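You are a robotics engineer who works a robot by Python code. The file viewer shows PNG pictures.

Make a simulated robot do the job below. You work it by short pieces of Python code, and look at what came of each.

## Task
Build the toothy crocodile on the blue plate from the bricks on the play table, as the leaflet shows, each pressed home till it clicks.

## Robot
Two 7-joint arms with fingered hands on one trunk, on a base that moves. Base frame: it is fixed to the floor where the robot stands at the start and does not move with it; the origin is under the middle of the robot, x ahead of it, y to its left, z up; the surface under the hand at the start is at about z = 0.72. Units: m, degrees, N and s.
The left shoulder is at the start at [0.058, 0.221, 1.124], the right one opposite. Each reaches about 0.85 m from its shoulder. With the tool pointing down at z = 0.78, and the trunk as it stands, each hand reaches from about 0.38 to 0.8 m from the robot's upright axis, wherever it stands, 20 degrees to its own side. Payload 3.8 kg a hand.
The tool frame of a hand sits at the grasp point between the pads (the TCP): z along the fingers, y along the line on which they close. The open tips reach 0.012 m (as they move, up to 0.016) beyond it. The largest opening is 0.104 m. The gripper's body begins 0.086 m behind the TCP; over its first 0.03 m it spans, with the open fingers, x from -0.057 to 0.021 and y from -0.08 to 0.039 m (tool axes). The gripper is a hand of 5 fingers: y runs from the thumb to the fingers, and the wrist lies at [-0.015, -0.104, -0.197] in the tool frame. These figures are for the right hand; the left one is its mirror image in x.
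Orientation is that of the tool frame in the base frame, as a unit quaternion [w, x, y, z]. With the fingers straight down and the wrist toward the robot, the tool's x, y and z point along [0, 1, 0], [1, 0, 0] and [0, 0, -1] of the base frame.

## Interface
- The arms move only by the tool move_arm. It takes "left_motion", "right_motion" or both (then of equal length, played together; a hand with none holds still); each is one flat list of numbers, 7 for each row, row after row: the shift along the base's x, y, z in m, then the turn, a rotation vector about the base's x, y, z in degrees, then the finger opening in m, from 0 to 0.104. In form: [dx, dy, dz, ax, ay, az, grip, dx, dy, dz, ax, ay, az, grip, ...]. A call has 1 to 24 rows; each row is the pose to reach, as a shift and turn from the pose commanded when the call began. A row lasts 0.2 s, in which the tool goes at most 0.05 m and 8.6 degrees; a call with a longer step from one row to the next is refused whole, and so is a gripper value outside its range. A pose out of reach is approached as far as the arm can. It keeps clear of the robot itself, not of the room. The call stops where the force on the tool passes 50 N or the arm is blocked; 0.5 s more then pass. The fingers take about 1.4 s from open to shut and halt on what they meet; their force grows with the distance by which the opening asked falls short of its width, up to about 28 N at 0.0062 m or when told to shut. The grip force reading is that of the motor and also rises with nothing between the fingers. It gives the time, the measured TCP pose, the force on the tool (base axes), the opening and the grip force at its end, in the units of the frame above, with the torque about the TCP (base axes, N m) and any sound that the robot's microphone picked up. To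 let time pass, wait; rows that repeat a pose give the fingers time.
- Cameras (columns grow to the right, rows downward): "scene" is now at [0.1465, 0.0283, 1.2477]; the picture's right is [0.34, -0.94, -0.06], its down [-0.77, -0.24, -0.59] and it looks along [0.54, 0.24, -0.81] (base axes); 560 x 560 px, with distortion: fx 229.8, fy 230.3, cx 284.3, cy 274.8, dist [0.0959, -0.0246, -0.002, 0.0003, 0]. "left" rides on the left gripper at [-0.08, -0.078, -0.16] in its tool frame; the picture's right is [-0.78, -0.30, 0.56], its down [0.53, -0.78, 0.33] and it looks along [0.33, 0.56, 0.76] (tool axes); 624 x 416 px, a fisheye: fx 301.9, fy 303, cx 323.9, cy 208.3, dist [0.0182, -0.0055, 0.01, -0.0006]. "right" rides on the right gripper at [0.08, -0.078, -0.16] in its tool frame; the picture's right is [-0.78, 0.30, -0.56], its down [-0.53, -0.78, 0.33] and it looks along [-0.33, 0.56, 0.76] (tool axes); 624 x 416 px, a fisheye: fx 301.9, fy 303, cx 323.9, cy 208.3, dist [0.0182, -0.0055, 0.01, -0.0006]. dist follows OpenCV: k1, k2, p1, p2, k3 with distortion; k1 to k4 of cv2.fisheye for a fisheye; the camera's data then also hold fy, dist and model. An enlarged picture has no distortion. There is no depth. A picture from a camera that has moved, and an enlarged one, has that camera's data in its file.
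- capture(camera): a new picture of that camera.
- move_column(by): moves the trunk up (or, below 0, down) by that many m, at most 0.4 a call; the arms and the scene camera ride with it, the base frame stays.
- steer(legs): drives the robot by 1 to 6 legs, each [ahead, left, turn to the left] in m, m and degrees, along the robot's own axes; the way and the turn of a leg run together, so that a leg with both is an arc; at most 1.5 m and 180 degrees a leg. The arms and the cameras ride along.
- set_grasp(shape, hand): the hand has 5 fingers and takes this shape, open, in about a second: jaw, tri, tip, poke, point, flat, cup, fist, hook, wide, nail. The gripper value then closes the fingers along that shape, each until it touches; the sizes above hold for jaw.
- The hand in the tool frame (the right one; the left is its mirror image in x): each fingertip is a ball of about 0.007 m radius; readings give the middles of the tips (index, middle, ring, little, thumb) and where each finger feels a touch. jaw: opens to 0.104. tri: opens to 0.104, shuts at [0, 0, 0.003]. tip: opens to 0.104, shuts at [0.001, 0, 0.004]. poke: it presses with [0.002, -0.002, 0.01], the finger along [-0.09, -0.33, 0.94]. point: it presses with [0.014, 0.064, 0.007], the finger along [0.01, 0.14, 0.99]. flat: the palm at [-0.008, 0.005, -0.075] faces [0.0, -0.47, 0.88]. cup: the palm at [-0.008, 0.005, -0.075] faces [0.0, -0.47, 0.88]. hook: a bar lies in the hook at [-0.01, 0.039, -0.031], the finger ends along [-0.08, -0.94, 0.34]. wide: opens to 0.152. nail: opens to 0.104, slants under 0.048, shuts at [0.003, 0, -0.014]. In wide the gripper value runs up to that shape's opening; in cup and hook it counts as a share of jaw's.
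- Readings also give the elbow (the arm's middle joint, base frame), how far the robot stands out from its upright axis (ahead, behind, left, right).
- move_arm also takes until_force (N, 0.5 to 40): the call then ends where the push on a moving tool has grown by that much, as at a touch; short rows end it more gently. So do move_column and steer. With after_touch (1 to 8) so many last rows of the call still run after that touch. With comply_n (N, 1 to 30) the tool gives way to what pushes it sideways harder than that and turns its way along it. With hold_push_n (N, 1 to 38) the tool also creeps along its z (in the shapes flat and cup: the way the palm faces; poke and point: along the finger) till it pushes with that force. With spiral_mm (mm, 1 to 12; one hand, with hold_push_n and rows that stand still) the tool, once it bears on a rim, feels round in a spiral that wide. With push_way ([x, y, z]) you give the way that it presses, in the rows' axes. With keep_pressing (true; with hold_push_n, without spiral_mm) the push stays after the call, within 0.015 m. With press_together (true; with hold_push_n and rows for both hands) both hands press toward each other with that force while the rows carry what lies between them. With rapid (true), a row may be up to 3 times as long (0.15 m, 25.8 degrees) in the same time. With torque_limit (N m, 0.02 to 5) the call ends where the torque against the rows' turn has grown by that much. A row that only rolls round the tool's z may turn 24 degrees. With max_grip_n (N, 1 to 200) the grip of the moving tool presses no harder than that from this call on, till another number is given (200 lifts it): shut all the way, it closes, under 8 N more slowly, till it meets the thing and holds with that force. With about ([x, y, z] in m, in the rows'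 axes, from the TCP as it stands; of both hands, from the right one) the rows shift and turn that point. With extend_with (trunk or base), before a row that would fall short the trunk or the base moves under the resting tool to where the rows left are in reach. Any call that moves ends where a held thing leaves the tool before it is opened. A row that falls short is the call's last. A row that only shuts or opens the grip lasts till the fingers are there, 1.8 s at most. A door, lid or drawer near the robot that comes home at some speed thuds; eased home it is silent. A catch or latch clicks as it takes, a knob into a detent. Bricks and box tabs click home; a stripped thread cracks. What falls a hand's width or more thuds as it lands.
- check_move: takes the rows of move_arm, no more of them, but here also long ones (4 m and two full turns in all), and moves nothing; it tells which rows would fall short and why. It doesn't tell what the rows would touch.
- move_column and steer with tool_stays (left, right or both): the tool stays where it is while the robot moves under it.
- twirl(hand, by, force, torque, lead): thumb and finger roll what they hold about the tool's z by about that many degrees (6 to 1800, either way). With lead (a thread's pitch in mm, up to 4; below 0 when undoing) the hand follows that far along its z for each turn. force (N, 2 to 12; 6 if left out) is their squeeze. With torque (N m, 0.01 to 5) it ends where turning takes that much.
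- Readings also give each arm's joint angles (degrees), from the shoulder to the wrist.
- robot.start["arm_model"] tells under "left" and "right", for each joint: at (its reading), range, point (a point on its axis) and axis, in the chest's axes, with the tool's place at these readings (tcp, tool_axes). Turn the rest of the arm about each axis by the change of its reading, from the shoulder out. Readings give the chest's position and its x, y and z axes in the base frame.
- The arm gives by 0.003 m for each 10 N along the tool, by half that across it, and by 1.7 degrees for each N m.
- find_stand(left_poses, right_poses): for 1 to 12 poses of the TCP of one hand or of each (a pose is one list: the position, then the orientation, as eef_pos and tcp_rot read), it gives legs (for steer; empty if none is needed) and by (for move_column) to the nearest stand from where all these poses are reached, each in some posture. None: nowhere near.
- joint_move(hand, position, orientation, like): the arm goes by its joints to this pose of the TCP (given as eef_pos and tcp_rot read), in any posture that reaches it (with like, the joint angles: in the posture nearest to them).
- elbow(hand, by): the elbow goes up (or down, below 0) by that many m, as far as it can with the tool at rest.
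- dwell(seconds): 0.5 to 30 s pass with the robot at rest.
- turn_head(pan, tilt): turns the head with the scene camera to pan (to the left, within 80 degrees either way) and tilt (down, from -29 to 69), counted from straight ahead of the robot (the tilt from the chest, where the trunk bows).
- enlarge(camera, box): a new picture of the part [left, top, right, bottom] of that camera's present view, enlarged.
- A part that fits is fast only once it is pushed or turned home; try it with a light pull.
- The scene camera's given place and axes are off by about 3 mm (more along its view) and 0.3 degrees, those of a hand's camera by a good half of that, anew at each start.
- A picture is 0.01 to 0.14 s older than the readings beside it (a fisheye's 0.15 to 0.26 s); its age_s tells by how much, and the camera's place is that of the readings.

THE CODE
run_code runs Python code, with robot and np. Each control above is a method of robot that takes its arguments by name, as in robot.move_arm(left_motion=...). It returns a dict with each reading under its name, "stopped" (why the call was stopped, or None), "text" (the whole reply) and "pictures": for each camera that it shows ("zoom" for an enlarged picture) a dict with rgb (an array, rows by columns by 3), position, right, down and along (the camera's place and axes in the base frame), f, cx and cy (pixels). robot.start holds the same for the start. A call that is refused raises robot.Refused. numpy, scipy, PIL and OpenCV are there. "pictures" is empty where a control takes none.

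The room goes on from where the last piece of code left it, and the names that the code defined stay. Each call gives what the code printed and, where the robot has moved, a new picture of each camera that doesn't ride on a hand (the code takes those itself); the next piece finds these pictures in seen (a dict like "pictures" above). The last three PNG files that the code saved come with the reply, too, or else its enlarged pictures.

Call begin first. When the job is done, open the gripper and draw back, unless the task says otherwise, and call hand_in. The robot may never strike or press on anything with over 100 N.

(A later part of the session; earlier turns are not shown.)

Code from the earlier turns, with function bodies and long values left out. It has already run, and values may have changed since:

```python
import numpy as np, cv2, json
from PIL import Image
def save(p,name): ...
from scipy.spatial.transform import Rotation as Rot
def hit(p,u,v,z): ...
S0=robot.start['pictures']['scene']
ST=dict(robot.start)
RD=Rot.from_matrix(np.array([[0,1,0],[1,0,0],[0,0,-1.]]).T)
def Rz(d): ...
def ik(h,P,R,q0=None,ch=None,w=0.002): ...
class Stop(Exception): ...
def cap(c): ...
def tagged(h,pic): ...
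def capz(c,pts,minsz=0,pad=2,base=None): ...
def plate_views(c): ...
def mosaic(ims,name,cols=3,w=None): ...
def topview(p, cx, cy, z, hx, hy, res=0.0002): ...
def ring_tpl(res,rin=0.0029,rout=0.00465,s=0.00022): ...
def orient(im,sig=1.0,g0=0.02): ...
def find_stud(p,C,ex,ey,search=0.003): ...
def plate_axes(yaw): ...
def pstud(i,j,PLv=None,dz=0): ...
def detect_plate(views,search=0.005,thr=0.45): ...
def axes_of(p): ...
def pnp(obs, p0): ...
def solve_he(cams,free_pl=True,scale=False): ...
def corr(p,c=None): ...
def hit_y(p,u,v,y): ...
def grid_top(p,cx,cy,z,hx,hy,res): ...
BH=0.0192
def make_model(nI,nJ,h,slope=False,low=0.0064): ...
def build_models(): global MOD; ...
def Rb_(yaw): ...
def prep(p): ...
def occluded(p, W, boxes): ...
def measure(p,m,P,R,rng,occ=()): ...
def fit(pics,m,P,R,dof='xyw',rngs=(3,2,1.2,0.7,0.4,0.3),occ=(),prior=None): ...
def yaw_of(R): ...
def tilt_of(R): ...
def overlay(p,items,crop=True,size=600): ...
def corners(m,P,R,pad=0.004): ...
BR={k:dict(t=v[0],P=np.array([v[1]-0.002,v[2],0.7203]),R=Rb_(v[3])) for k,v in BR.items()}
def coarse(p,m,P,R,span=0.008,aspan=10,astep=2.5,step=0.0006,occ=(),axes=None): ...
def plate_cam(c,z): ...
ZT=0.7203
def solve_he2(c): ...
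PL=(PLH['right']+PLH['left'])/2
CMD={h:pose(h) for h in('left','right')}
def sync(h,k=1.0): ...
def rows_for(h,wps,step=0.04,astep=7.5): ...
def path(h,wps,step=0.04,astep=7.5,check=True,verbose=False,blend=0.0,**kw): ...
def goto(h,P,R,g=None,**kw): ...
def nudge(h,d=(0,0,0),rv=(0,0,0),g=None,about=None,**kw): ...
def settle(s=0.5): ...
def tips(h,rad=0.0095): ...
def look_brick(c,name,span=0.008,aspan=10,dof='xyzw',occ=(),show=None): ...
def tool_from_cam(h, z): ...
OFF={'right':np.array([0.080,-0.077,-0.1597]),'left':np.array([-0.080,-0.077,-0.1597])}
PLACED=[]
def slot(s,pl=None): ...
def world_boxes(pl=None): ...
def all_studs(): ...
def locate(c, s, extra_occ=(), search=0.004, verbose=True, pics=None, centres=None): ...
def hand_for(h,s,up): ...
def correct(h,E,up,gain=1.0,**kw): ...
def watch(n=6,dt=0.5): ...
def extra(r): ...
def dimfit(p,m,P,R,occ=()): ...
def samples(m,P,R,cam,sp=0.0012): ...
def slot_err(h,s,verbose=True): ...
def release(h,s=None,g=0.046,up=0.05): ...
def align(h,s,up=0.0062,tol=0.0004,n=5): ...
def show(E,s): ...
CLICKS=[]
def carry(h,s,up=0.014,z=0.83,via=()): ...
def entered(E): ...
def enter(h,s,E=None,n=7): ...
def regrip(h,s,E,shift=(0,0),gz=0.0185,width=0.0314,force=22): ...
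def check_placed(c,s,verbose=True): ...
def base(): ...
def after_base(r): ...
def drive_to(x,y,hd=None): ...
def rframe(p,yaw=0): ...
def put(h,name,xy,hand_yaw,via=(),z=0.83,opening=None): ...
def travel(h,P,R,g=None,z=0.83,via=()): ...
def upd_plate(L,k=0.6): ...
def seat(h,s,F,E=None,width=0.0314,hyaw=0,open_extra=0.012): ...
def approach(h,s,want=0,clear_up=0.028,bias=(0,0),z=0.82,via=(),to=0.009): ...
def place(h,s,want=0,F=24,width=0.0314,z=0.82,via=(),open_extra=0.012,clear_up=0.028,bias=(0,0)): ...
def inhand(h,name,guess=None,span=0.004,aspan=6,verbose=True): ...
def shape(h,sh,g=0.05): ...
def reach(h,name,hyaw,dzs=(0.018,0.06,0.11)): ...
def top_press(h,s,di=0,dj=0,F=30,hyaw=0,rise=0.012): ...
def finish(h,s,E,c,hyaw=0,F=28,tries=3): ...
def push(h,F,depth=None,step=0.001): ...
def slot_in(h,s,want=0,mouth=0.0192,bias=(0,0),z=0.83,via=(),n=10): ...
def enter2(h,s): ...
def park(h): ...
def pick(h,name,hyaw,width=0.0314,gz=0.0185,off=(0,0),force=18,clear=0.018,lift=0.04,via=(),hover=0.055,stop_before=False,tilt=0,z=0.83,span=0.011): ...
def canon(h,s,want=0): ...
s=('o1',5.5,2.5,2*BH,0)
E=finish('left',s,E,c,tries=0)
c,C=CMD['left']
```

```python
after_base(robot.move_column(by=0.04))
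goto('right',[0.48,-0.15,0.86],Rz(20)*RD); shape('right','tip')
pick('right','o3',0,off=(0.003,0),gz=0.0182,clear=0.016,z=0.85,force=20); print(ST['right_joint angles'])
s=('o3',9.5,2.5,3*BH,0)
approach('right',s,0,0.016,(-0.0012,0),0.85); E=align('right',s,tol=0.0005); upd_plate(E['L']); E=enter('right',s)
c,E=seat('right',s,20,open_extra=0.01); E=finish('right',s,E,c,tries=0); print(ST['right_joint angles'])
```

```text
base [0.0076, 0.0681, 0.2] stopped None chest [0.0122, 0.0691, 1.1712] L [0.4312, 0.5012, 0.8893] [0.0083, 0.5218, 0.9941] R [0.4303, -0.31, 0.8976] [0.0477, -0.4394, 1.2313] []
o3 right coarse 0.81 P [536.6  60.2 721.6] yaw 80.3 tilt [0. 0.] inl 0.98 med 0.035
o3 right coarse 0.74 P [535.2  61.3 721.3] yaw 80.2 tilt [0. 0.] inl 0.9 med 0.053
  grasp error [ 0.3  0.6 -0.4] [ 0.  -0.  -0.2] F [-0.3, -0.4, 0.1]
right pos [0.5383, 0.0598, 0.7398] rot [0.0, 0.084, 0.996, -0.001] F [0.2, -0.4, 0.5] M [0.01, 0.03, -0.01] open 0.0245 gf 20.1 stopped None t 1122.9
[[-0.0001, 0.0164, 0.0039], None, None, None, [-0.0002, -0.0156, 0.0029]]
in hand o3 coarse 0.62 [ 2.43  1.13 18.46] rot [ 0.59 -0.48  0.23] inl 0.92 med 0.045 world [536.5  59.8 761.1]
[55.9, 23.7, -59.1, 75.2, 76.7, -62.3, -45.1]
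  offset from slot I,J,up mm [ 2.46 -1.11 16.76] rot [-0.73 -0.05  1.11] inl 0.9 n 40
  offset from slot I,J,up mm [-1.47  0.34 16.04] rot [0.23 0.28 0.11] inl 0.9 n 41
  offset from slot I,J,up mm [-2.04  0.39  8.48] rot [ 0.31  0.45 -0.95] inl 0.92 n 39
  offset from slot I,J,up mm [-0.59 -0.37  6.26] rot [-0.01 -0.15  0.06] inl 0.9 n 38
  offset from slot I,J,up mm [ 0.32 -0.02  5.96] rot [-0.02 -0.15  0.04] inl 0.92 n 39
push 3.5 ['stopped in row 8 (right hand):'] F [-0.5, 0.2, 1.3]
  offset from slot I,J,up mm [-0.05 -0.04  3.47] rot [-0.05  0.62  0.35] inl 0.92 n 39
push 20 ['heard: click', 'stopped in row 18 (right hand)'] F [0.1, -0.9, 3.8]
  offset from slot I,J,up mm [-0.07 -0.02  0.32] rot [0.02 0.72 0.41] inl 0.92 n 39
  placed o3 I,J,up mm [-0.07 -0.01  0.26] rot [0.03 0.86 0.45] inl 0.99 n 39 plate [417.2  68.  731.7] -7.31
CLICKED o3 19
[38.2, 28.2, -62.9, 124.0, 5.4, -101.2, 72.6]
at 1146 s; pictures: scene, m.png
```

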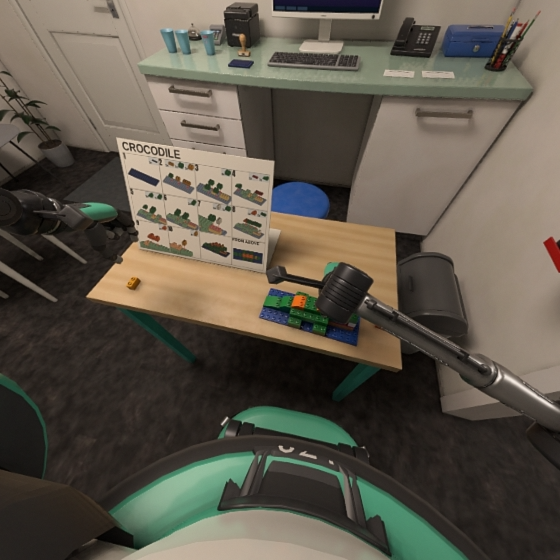

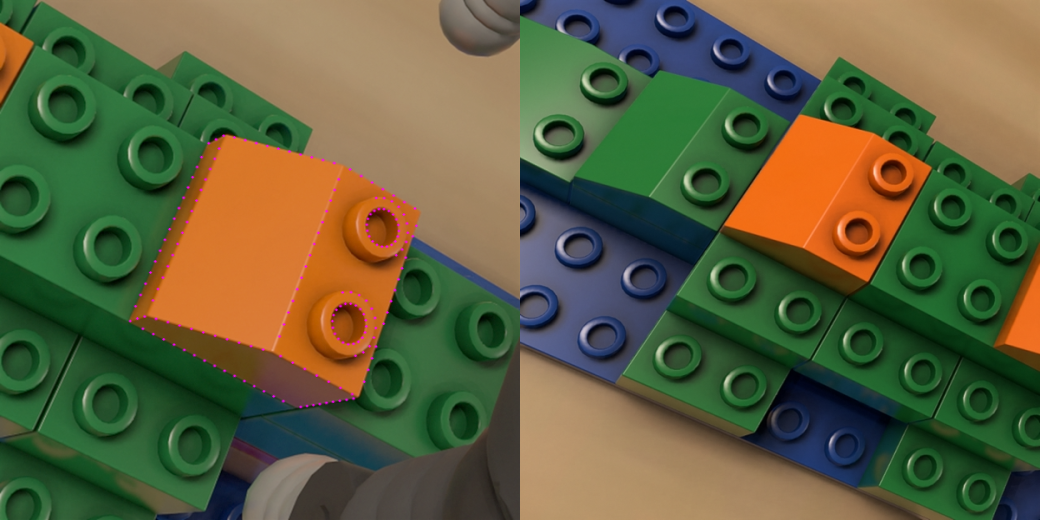

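```python
pick('right','o2',180,off=(0.003,0),gz=0.0182,clear=0.014,z=0.845,force=18,via=[([0.44,-0.11,0.845],Rz(30)*RD)]); print(ST['right_joint angles'],ST['right_elbow'],ST['stands out'])
put('right','o2',(0.54,-0.075),120,z=0.80,via=[([0.50,-0.12,0.80],Rz(100)*RD)]); print(ST['right_joint angles'])
```

```text
o2 right coarse 0.81 P [ 424.7 -116.3  720.3] yaw -101.5 tilt [0. 0.] inl 0.95 med 0.044
o2 right coarse 0.72 P [ 424.4 -116.8  720.8] yaw -101.9 tilt [0. 0.] inl 0.95 med 0.063
  grasp error [-0.1 -0.6  1. ] [-0.2  0.1 -0.5] F [-0.1, 0.2, 0.0]
o2 right coarse 0.76 P [ 423.4 -115.1  721. ] yaw -101.4 tilt [0. 0.] inl 0.95 med 0.057
  grasp error [-0.2  0.7 -0.1] [0.3 0.4 0.4] F [-0.1, 0.1, -0.4]
o2 right coarse 0.75 P [ 424.8 -114.9  721.8] yaw -101.7 tilt [0. 0.] inl 0.95 med 0.063
  grasp error [-0.1 -0.5  0.4] [-0.1 -0.2  0.1] F [0.1, 0.0, -0.8]
right pos [0.4198, -0.1144, 0.7399] rot [-0.001, 0.104, 0.995, 0.0] F [0.3, -1.4, -0.5] M [-0.03, -0.01, 0.0] open 0.0263 gf 18.6 stopped None t 1158.1
[[-0.0002, 0.0164, 0.0042], None, None, None, [-0.0001, -0.0144, 0.0031]]
in hand o2 coarse 0.63 [-3.91  1.27 17.29] rot [-0.79  0.46  0.29] inl 0.9 med 0.054 world [ 425.9 -115.3  761.9]
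[37.4, 63.1, -52.3, 108.0, 90.3, -54.0, -50.5] [0.1495, -0.401, 1.0446] [0.478, 0.365, 0.522, 0.547]
set down [0.4 1.  2. ] True
o2 right coarse 0.76 P [543.6 -75.1 723.1] yaw -59.4 tilt [0. 0.] inl 0.91 med 0.068
[64.0, 25.2, -57.4, 52.5, 93.4, -91.9, -100.2]
at 1171 s; pictures: scene, m.png
```

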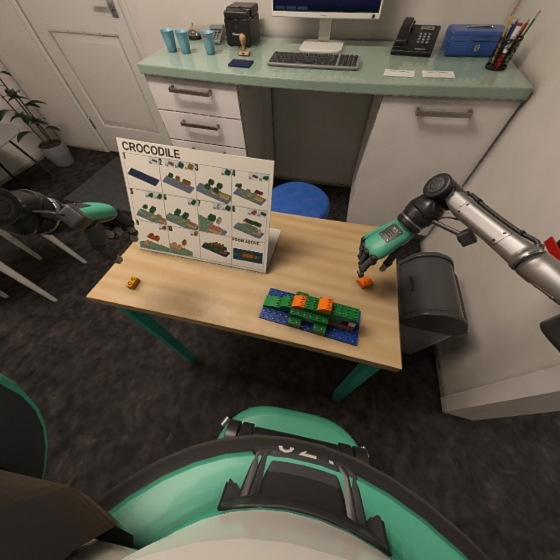

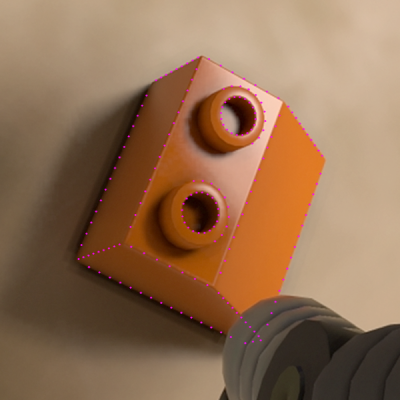

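```python
BR['o2']['P'][2]=ZT
pick('right','o2',0,off=(0.003,0),gz=0.0182,clear=0.016,z=0.81,force=20,via=[([0.54,-0.08,0.81],Rz(30)*RD)]); print(ST['right_joint angles'])
s=('o2',7.5,2.5,3*BH,0)
approach('right',s,0,0.016,(-0.0012,0),0.85,via=[([0.52,-0.07,0.85],Rz(-20)*RD)]) if False else None
c,C=CMD['right']; goto('right',[0.53,-0.07,0.82],Rz(-20)*RD)
approach('right',s,0,0.016,(-0.0012,0),0.85); E=align('right',s,tol=0.0005); upd_plate(E['L']); E=enter('right',s)
c,E=seat('right',s,20,open_extra=0.01); E=finish('right',s,E,c,tries=0); print(ST['right_joint angles'])
```

```text
o2 right coarse 0.82 P [541.8 -74.1 721.4] yaw -59.2 tilt [0. 0.] inl 0.88 med 0.049
o2 right coarse 0.74 P [543.9 -75.5 719.7] yaw -59.4 tilt [0. 0.] inl 0.95 med 0.039
  grasp error [-0.3  0.2 -0.2] [-0.1  0.3 -0.1] F [0.9, 0.4, 0.4]
right pos [0.5408, -0.0776, 0.7392] rot [0.001, 0.964, 0.264, 0.003] F [0.2, 0.2, 0.1] M [0.02, 0.05, 0.01] open 0.024 gf 19.3 stopped None t 1183.5
[[0.0034, 0.0152, 0.004], None, None, None, [0.0036, -0.016, 0.0032]]
in hand o2 coarse 0.52 [ 6.95  0.64 17.72] rot [ 2.71  0.32 -0.64] inl 0.82 med 0.027 world [548.5 -74.7 761.2]
[42.7, 18.4, -49.8, 88.4, 1.0, -106.8, 97.5]
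  offset from slot I,J,up mm [-0.03  1.21 15.59] rot [0.23 0.8  0.06] inl 0.9 n 37
  offset from slot I,J,up mm [-0.95  0.26 16.01] rot [-0.07  0.16  0.11] inl 0.89 n 36
  offset from slot I,J,up mm [-0.96 -0.65  8.41] rot [-0.31 -0.12  1.26] inl 0.9 n 36
  offset from slot I,J,up mm [0.24 0.2  6.14] rot [-0.28 -0.09 -0.19] inl 0.92 n 36
push 3.5 ['stopped in row 8 (right hand):'] F [-0.7, -0.8, 1.7]
  offset from slot I,J,up mm [-0.06 -0.04  3.27] rot [-0.09  0.27  0.23] inl 0.92 n 34
push 20 ['heard: click', 'stopped in row 18 (right hand)'] F [1.1, 1.2, 5.3]
  offset from slot I,J,up mm [-0.26 -0.28  0.42] rot [-0.02  0.92  0.04] inl 0.9 n 35
  placed o2 I,J,up mm [-0.25 -0.26  0.53] rot [0.06 0.88 0.08] inl 0.96 n 34 plate [416.9  67.  730.5] -6.84
CLICKED o2 20
[41.2, 20.8, -66.1, 118.2, 2.7, -105.6, 72.5]
at 1206 s; pictures: scene, m.png
```

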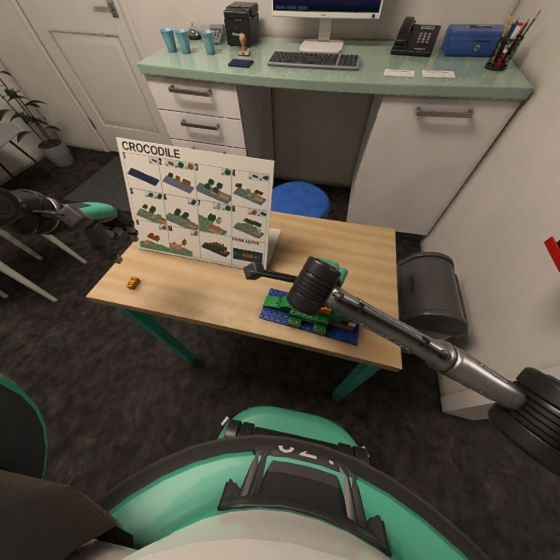

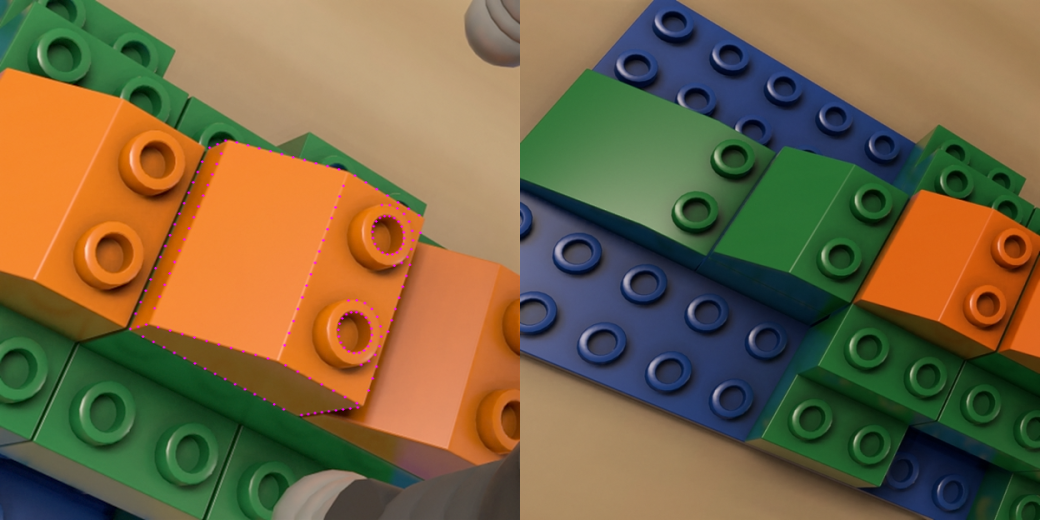

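```python
travel('right',[0.43,-0.31,0.90],RD,g=0.05,z=0.87,via=[([0.47,-0.15,0.88],RD)]); print(ST['right_elbow'],ST['stands out'],ST['left_shape'])
pick('left','y12',180,force=18,gz=0.0185,clear=0.016,z=0.85)
s=('y12',12,2.5,3*BH+0.0064,0)
E=place('left',s,F=16,z=0.855,via=[([0.45,0.30,0.855],RD)],clear_up=0.014,open_extra=0.01); print(ST['left_joint angles'])
```

```text
[0.055, -0.432, 1.2555] [0.478, 0.365, 0.522, 0.572] tip
y12 left coarse 0.72 P [425.7 574.9 721.2] yaw 178.7 tilt [0. 0.] inl 0.88 med 0.042
y12 left coarse 0.72 P [426.5 573.7 721.1] yaw 178.6 tilt [0. 0.] inl 0.91 med 0.038
  grasp error [ 0.1 -0.5  0.4] [ 0.2  0.3 -0.4] F [-0.4, 0.6, -0.2]
left pos [0.4261, 0.5761, 0.7394] rot [0.003, 0.713, 0.701, 0.001] F [-0.3, 0.2, -0.3] M [0.03, 0.0, -0.01] open 0.026 gf 17.5 stopped None t 1217.5
[[-0.0008, 0.0164, 0.0041], None, None, None, [0.0001, -0.0161, 0.0027]]
in hand y12 coarse 0.68 [-0.53  0.61 18.16] rot [-0.6   0.58 -1.05] inl 0.97 med 0.033 world [427.9 574.3 760. ]
  offset from slot I,J,up mm [ 1.63  1.47 13.41] rot [-0.69 -0.24  0.94] inl 0.98 n 33
  offset from slot I,J,up mm [-0.03 -0.56 14.76] rot [ 0.15  0.07 -0.08] inl 0.98 n 32
  offset from slot I,J,up mm [-0.57 -0.2   8.63] rot [ 0.18 -0.05 -0.11] inl 0.97 n 31
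  offset from slot I,J,up mm [-0.33  0.21  6.42] rot [ 0.17 -0.02 -0.1 ] inl 0.98 n 30
push 3.5 ['stopped in row 10 (left hand):'] F [-0.8, 0.6, 1.3]
  offset from slot I,J,up mm [-0.16  0.1   2.7 ] rot [ 0.19  0.34 -0.89] inl 0.99 n 30
push 16 ['heard: click', 'stopped in row 16 (left hand):'] F [1.9, -0.4, 4.0]
  offset from slot I,J,up mm [-0.28  0.23 -0.55] rot [-0.08 -0.36 -0.83] inl 0.97 n 28
  placed y12 I,J,up mm [-0.21  0.14 -0.26] rot [-0.03  0.03 -0.68] inl 0.98 n 28 plate [414.6  66.6 731.5] -6.8
CLICKED y12 21
[25.8, 4.2, -56.0, 113.6, -11.4, -96.2, 46.9]
at 1241 s; pictures: scene, m.png
```

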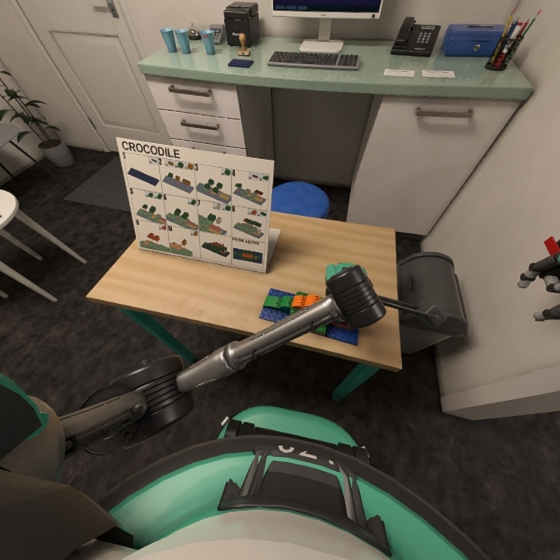

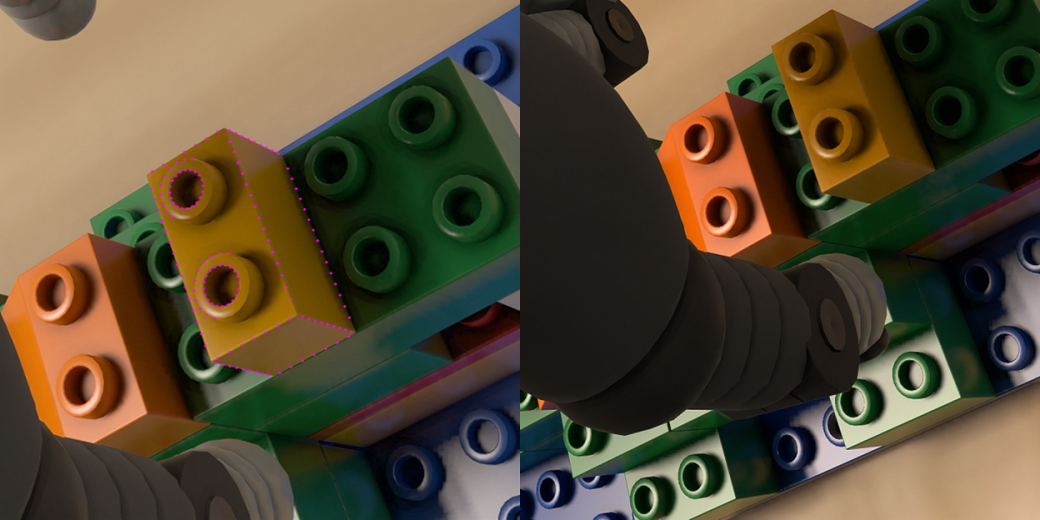

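```python
travel('left',[0.43,0.50,0.90],RD,g=0.08,z=0.88,via=[([0.46,0.25,0.88],RD)]); settle()
I,J=plate_axes(PL[3]); box=[PL[:3]+a*0.135*I+b_*0.052*J+[0,0,zz] for a in(-1,1) for b_ in(-1,1) for zz in(-0.01,0.085)]
zs=corr(capz('scene',box)); Image.fromarray(cv2.resize((255*(zs['rgb']/255.)**0.75).astype(np.uint8),None,fx=2,fy=2,interpolation=cv2.INTER_CUBIC)).save('a.png')
# right hand camera, looking at the model from the front right, lower down
Rv=Rz(35)*Rot.from_euler('y',-30,degrees=True)*RD
Pv=np.array([0.50,-0.14,0.84]); print(Pv+Rv.apply(OFF['right']),ik('right',Pv,Rv))
try:
    goto('right',[0.47,-0.22,0.87],Rz(20)*RD); goto('right',Pv,Rv); settle()
    b0=corr(tagged('right',cap('right'))); save(b0,'r.png')
except Stop as e: print(e)
```

```text
[ 0.3340803  -0.15851626  0.93980426] (array([ 17.66146525,  74.01941042, -40.58018703, 115.52162371,
        36.22040486,  -5.53016493,  26.61563076]), np.float64(0.00012140006303602636))
at 1248 s; pictures: scene, a.png, r.png
```

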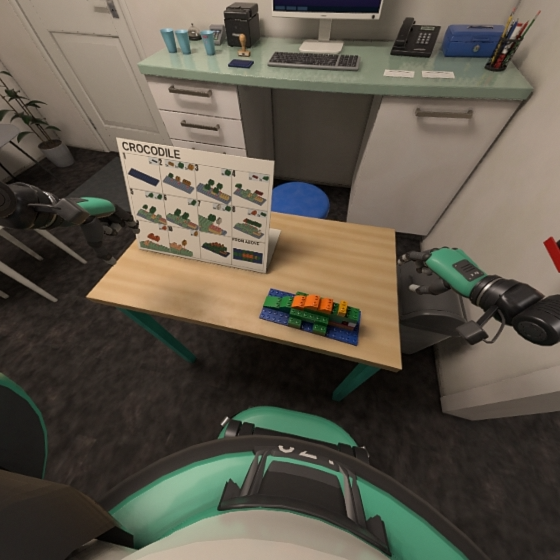

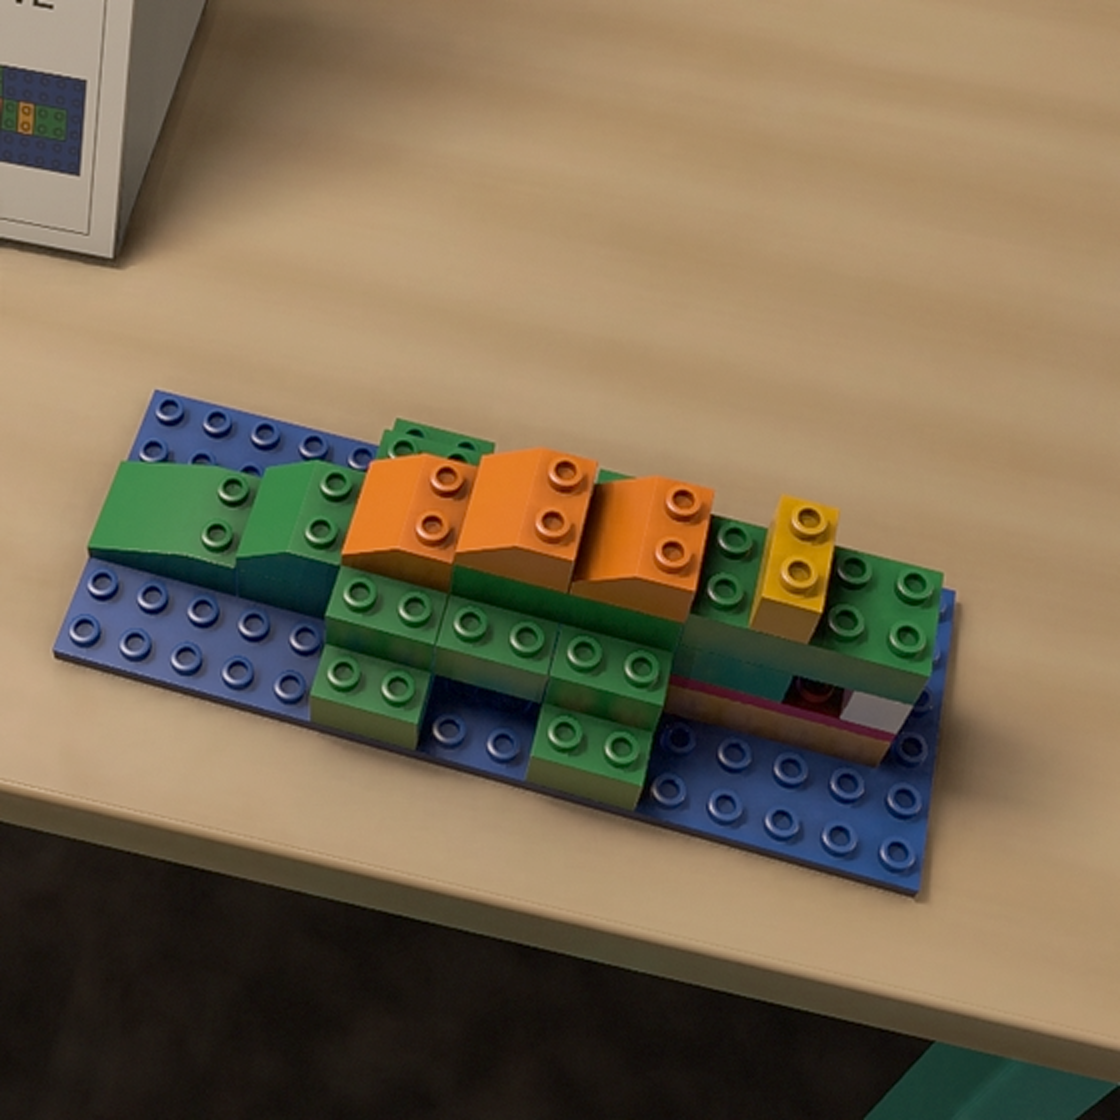

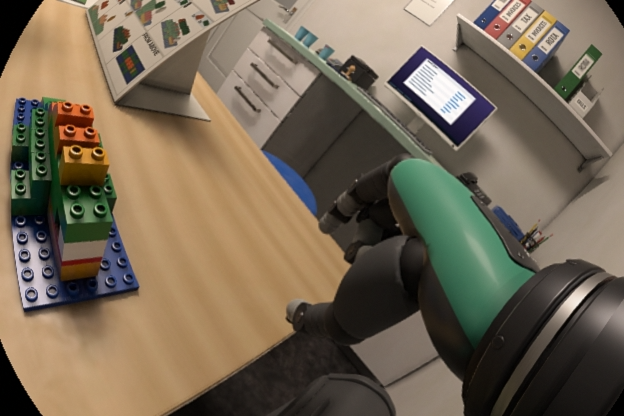

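```python
C=pstud(13,2.5,dz=0.03)
zr=corr(capz('right',[C+np.array([a,b_,c_])*0.045 for a in(-1,1) for b_ in(-1,1) for c_ in(-1,1)]))
goto('right',[0.47,-0.22,0.88],Rz(20)*RD); goto('right',[0.45,-0.26,0.90],RD,g=0.09)
goto('left',[0.44,0.30,0.84],Rz(-40)*RD); goto('left',[0.45,0.25,0.79],Rz(-70)*RD); settle()
s=[q for q in PLACED if q[0]=='gs3'][0]; E=check_placed('left',s)
C=pstud(2,2.5,dz=0.005); zl=corr(capz('left',[C+np.array([a*0.04,b_*0.045,c_*0.02]) for a in(-1,1) for b_ in(-1,1) for c_ in(-1,1)]))
g=lambda p:(255*(p['rgb']/255.)**0.7).astype(np.uint8)
mosaic([g(zr),g(zl)],'m.png',w=800)
goto('left',[0.44,0.32,0.86],Rz(-40)*RD); goto('left',[0.42,0.52,0.90],RD,g=0.09); settle()
Sf=corr(tagged('scene',cap('scene'))); S0c=corr(tagged('scene',S0))
print('leaflet corner then',hit(S0c,277,262,0.7203).round(3),'now',hit(zs,116/2,262/2,0.7203).round(3),'plate',PL.round(4),len(CLICKS))
```

```text
placed gs3 I,J,up mm [ 0.35  0.28 -0.31] rot [-0.22  0.27 -0.28] inl 0.86 n 32 plate [416.2  67.2 730.9] -6.58
leaflet corner then [0.543 0.219 0.72 ] now [0.531 0.214 0.72 ] plate [ 0.4148  0.067   0.7313 -6.7552] 19
at 1257 s; pictures: scene, m.png
```

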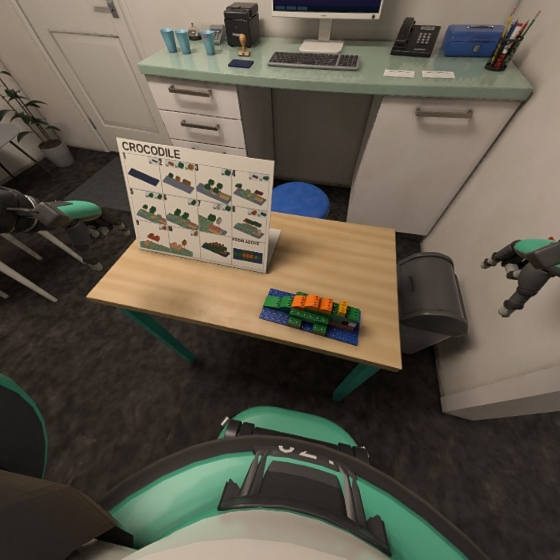

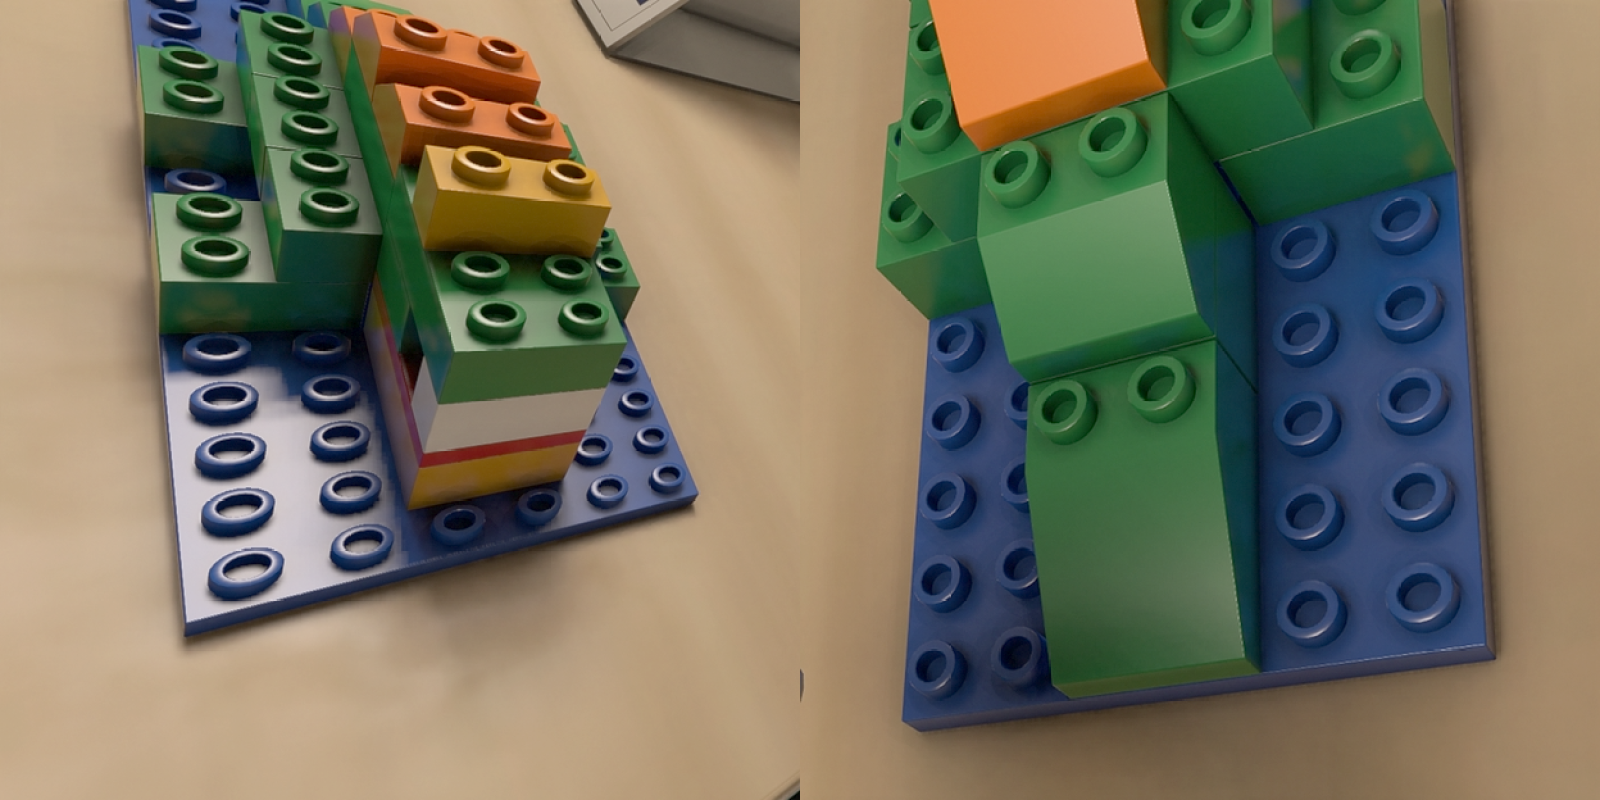

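Request:
hand_in()

```text
Handed in.
```

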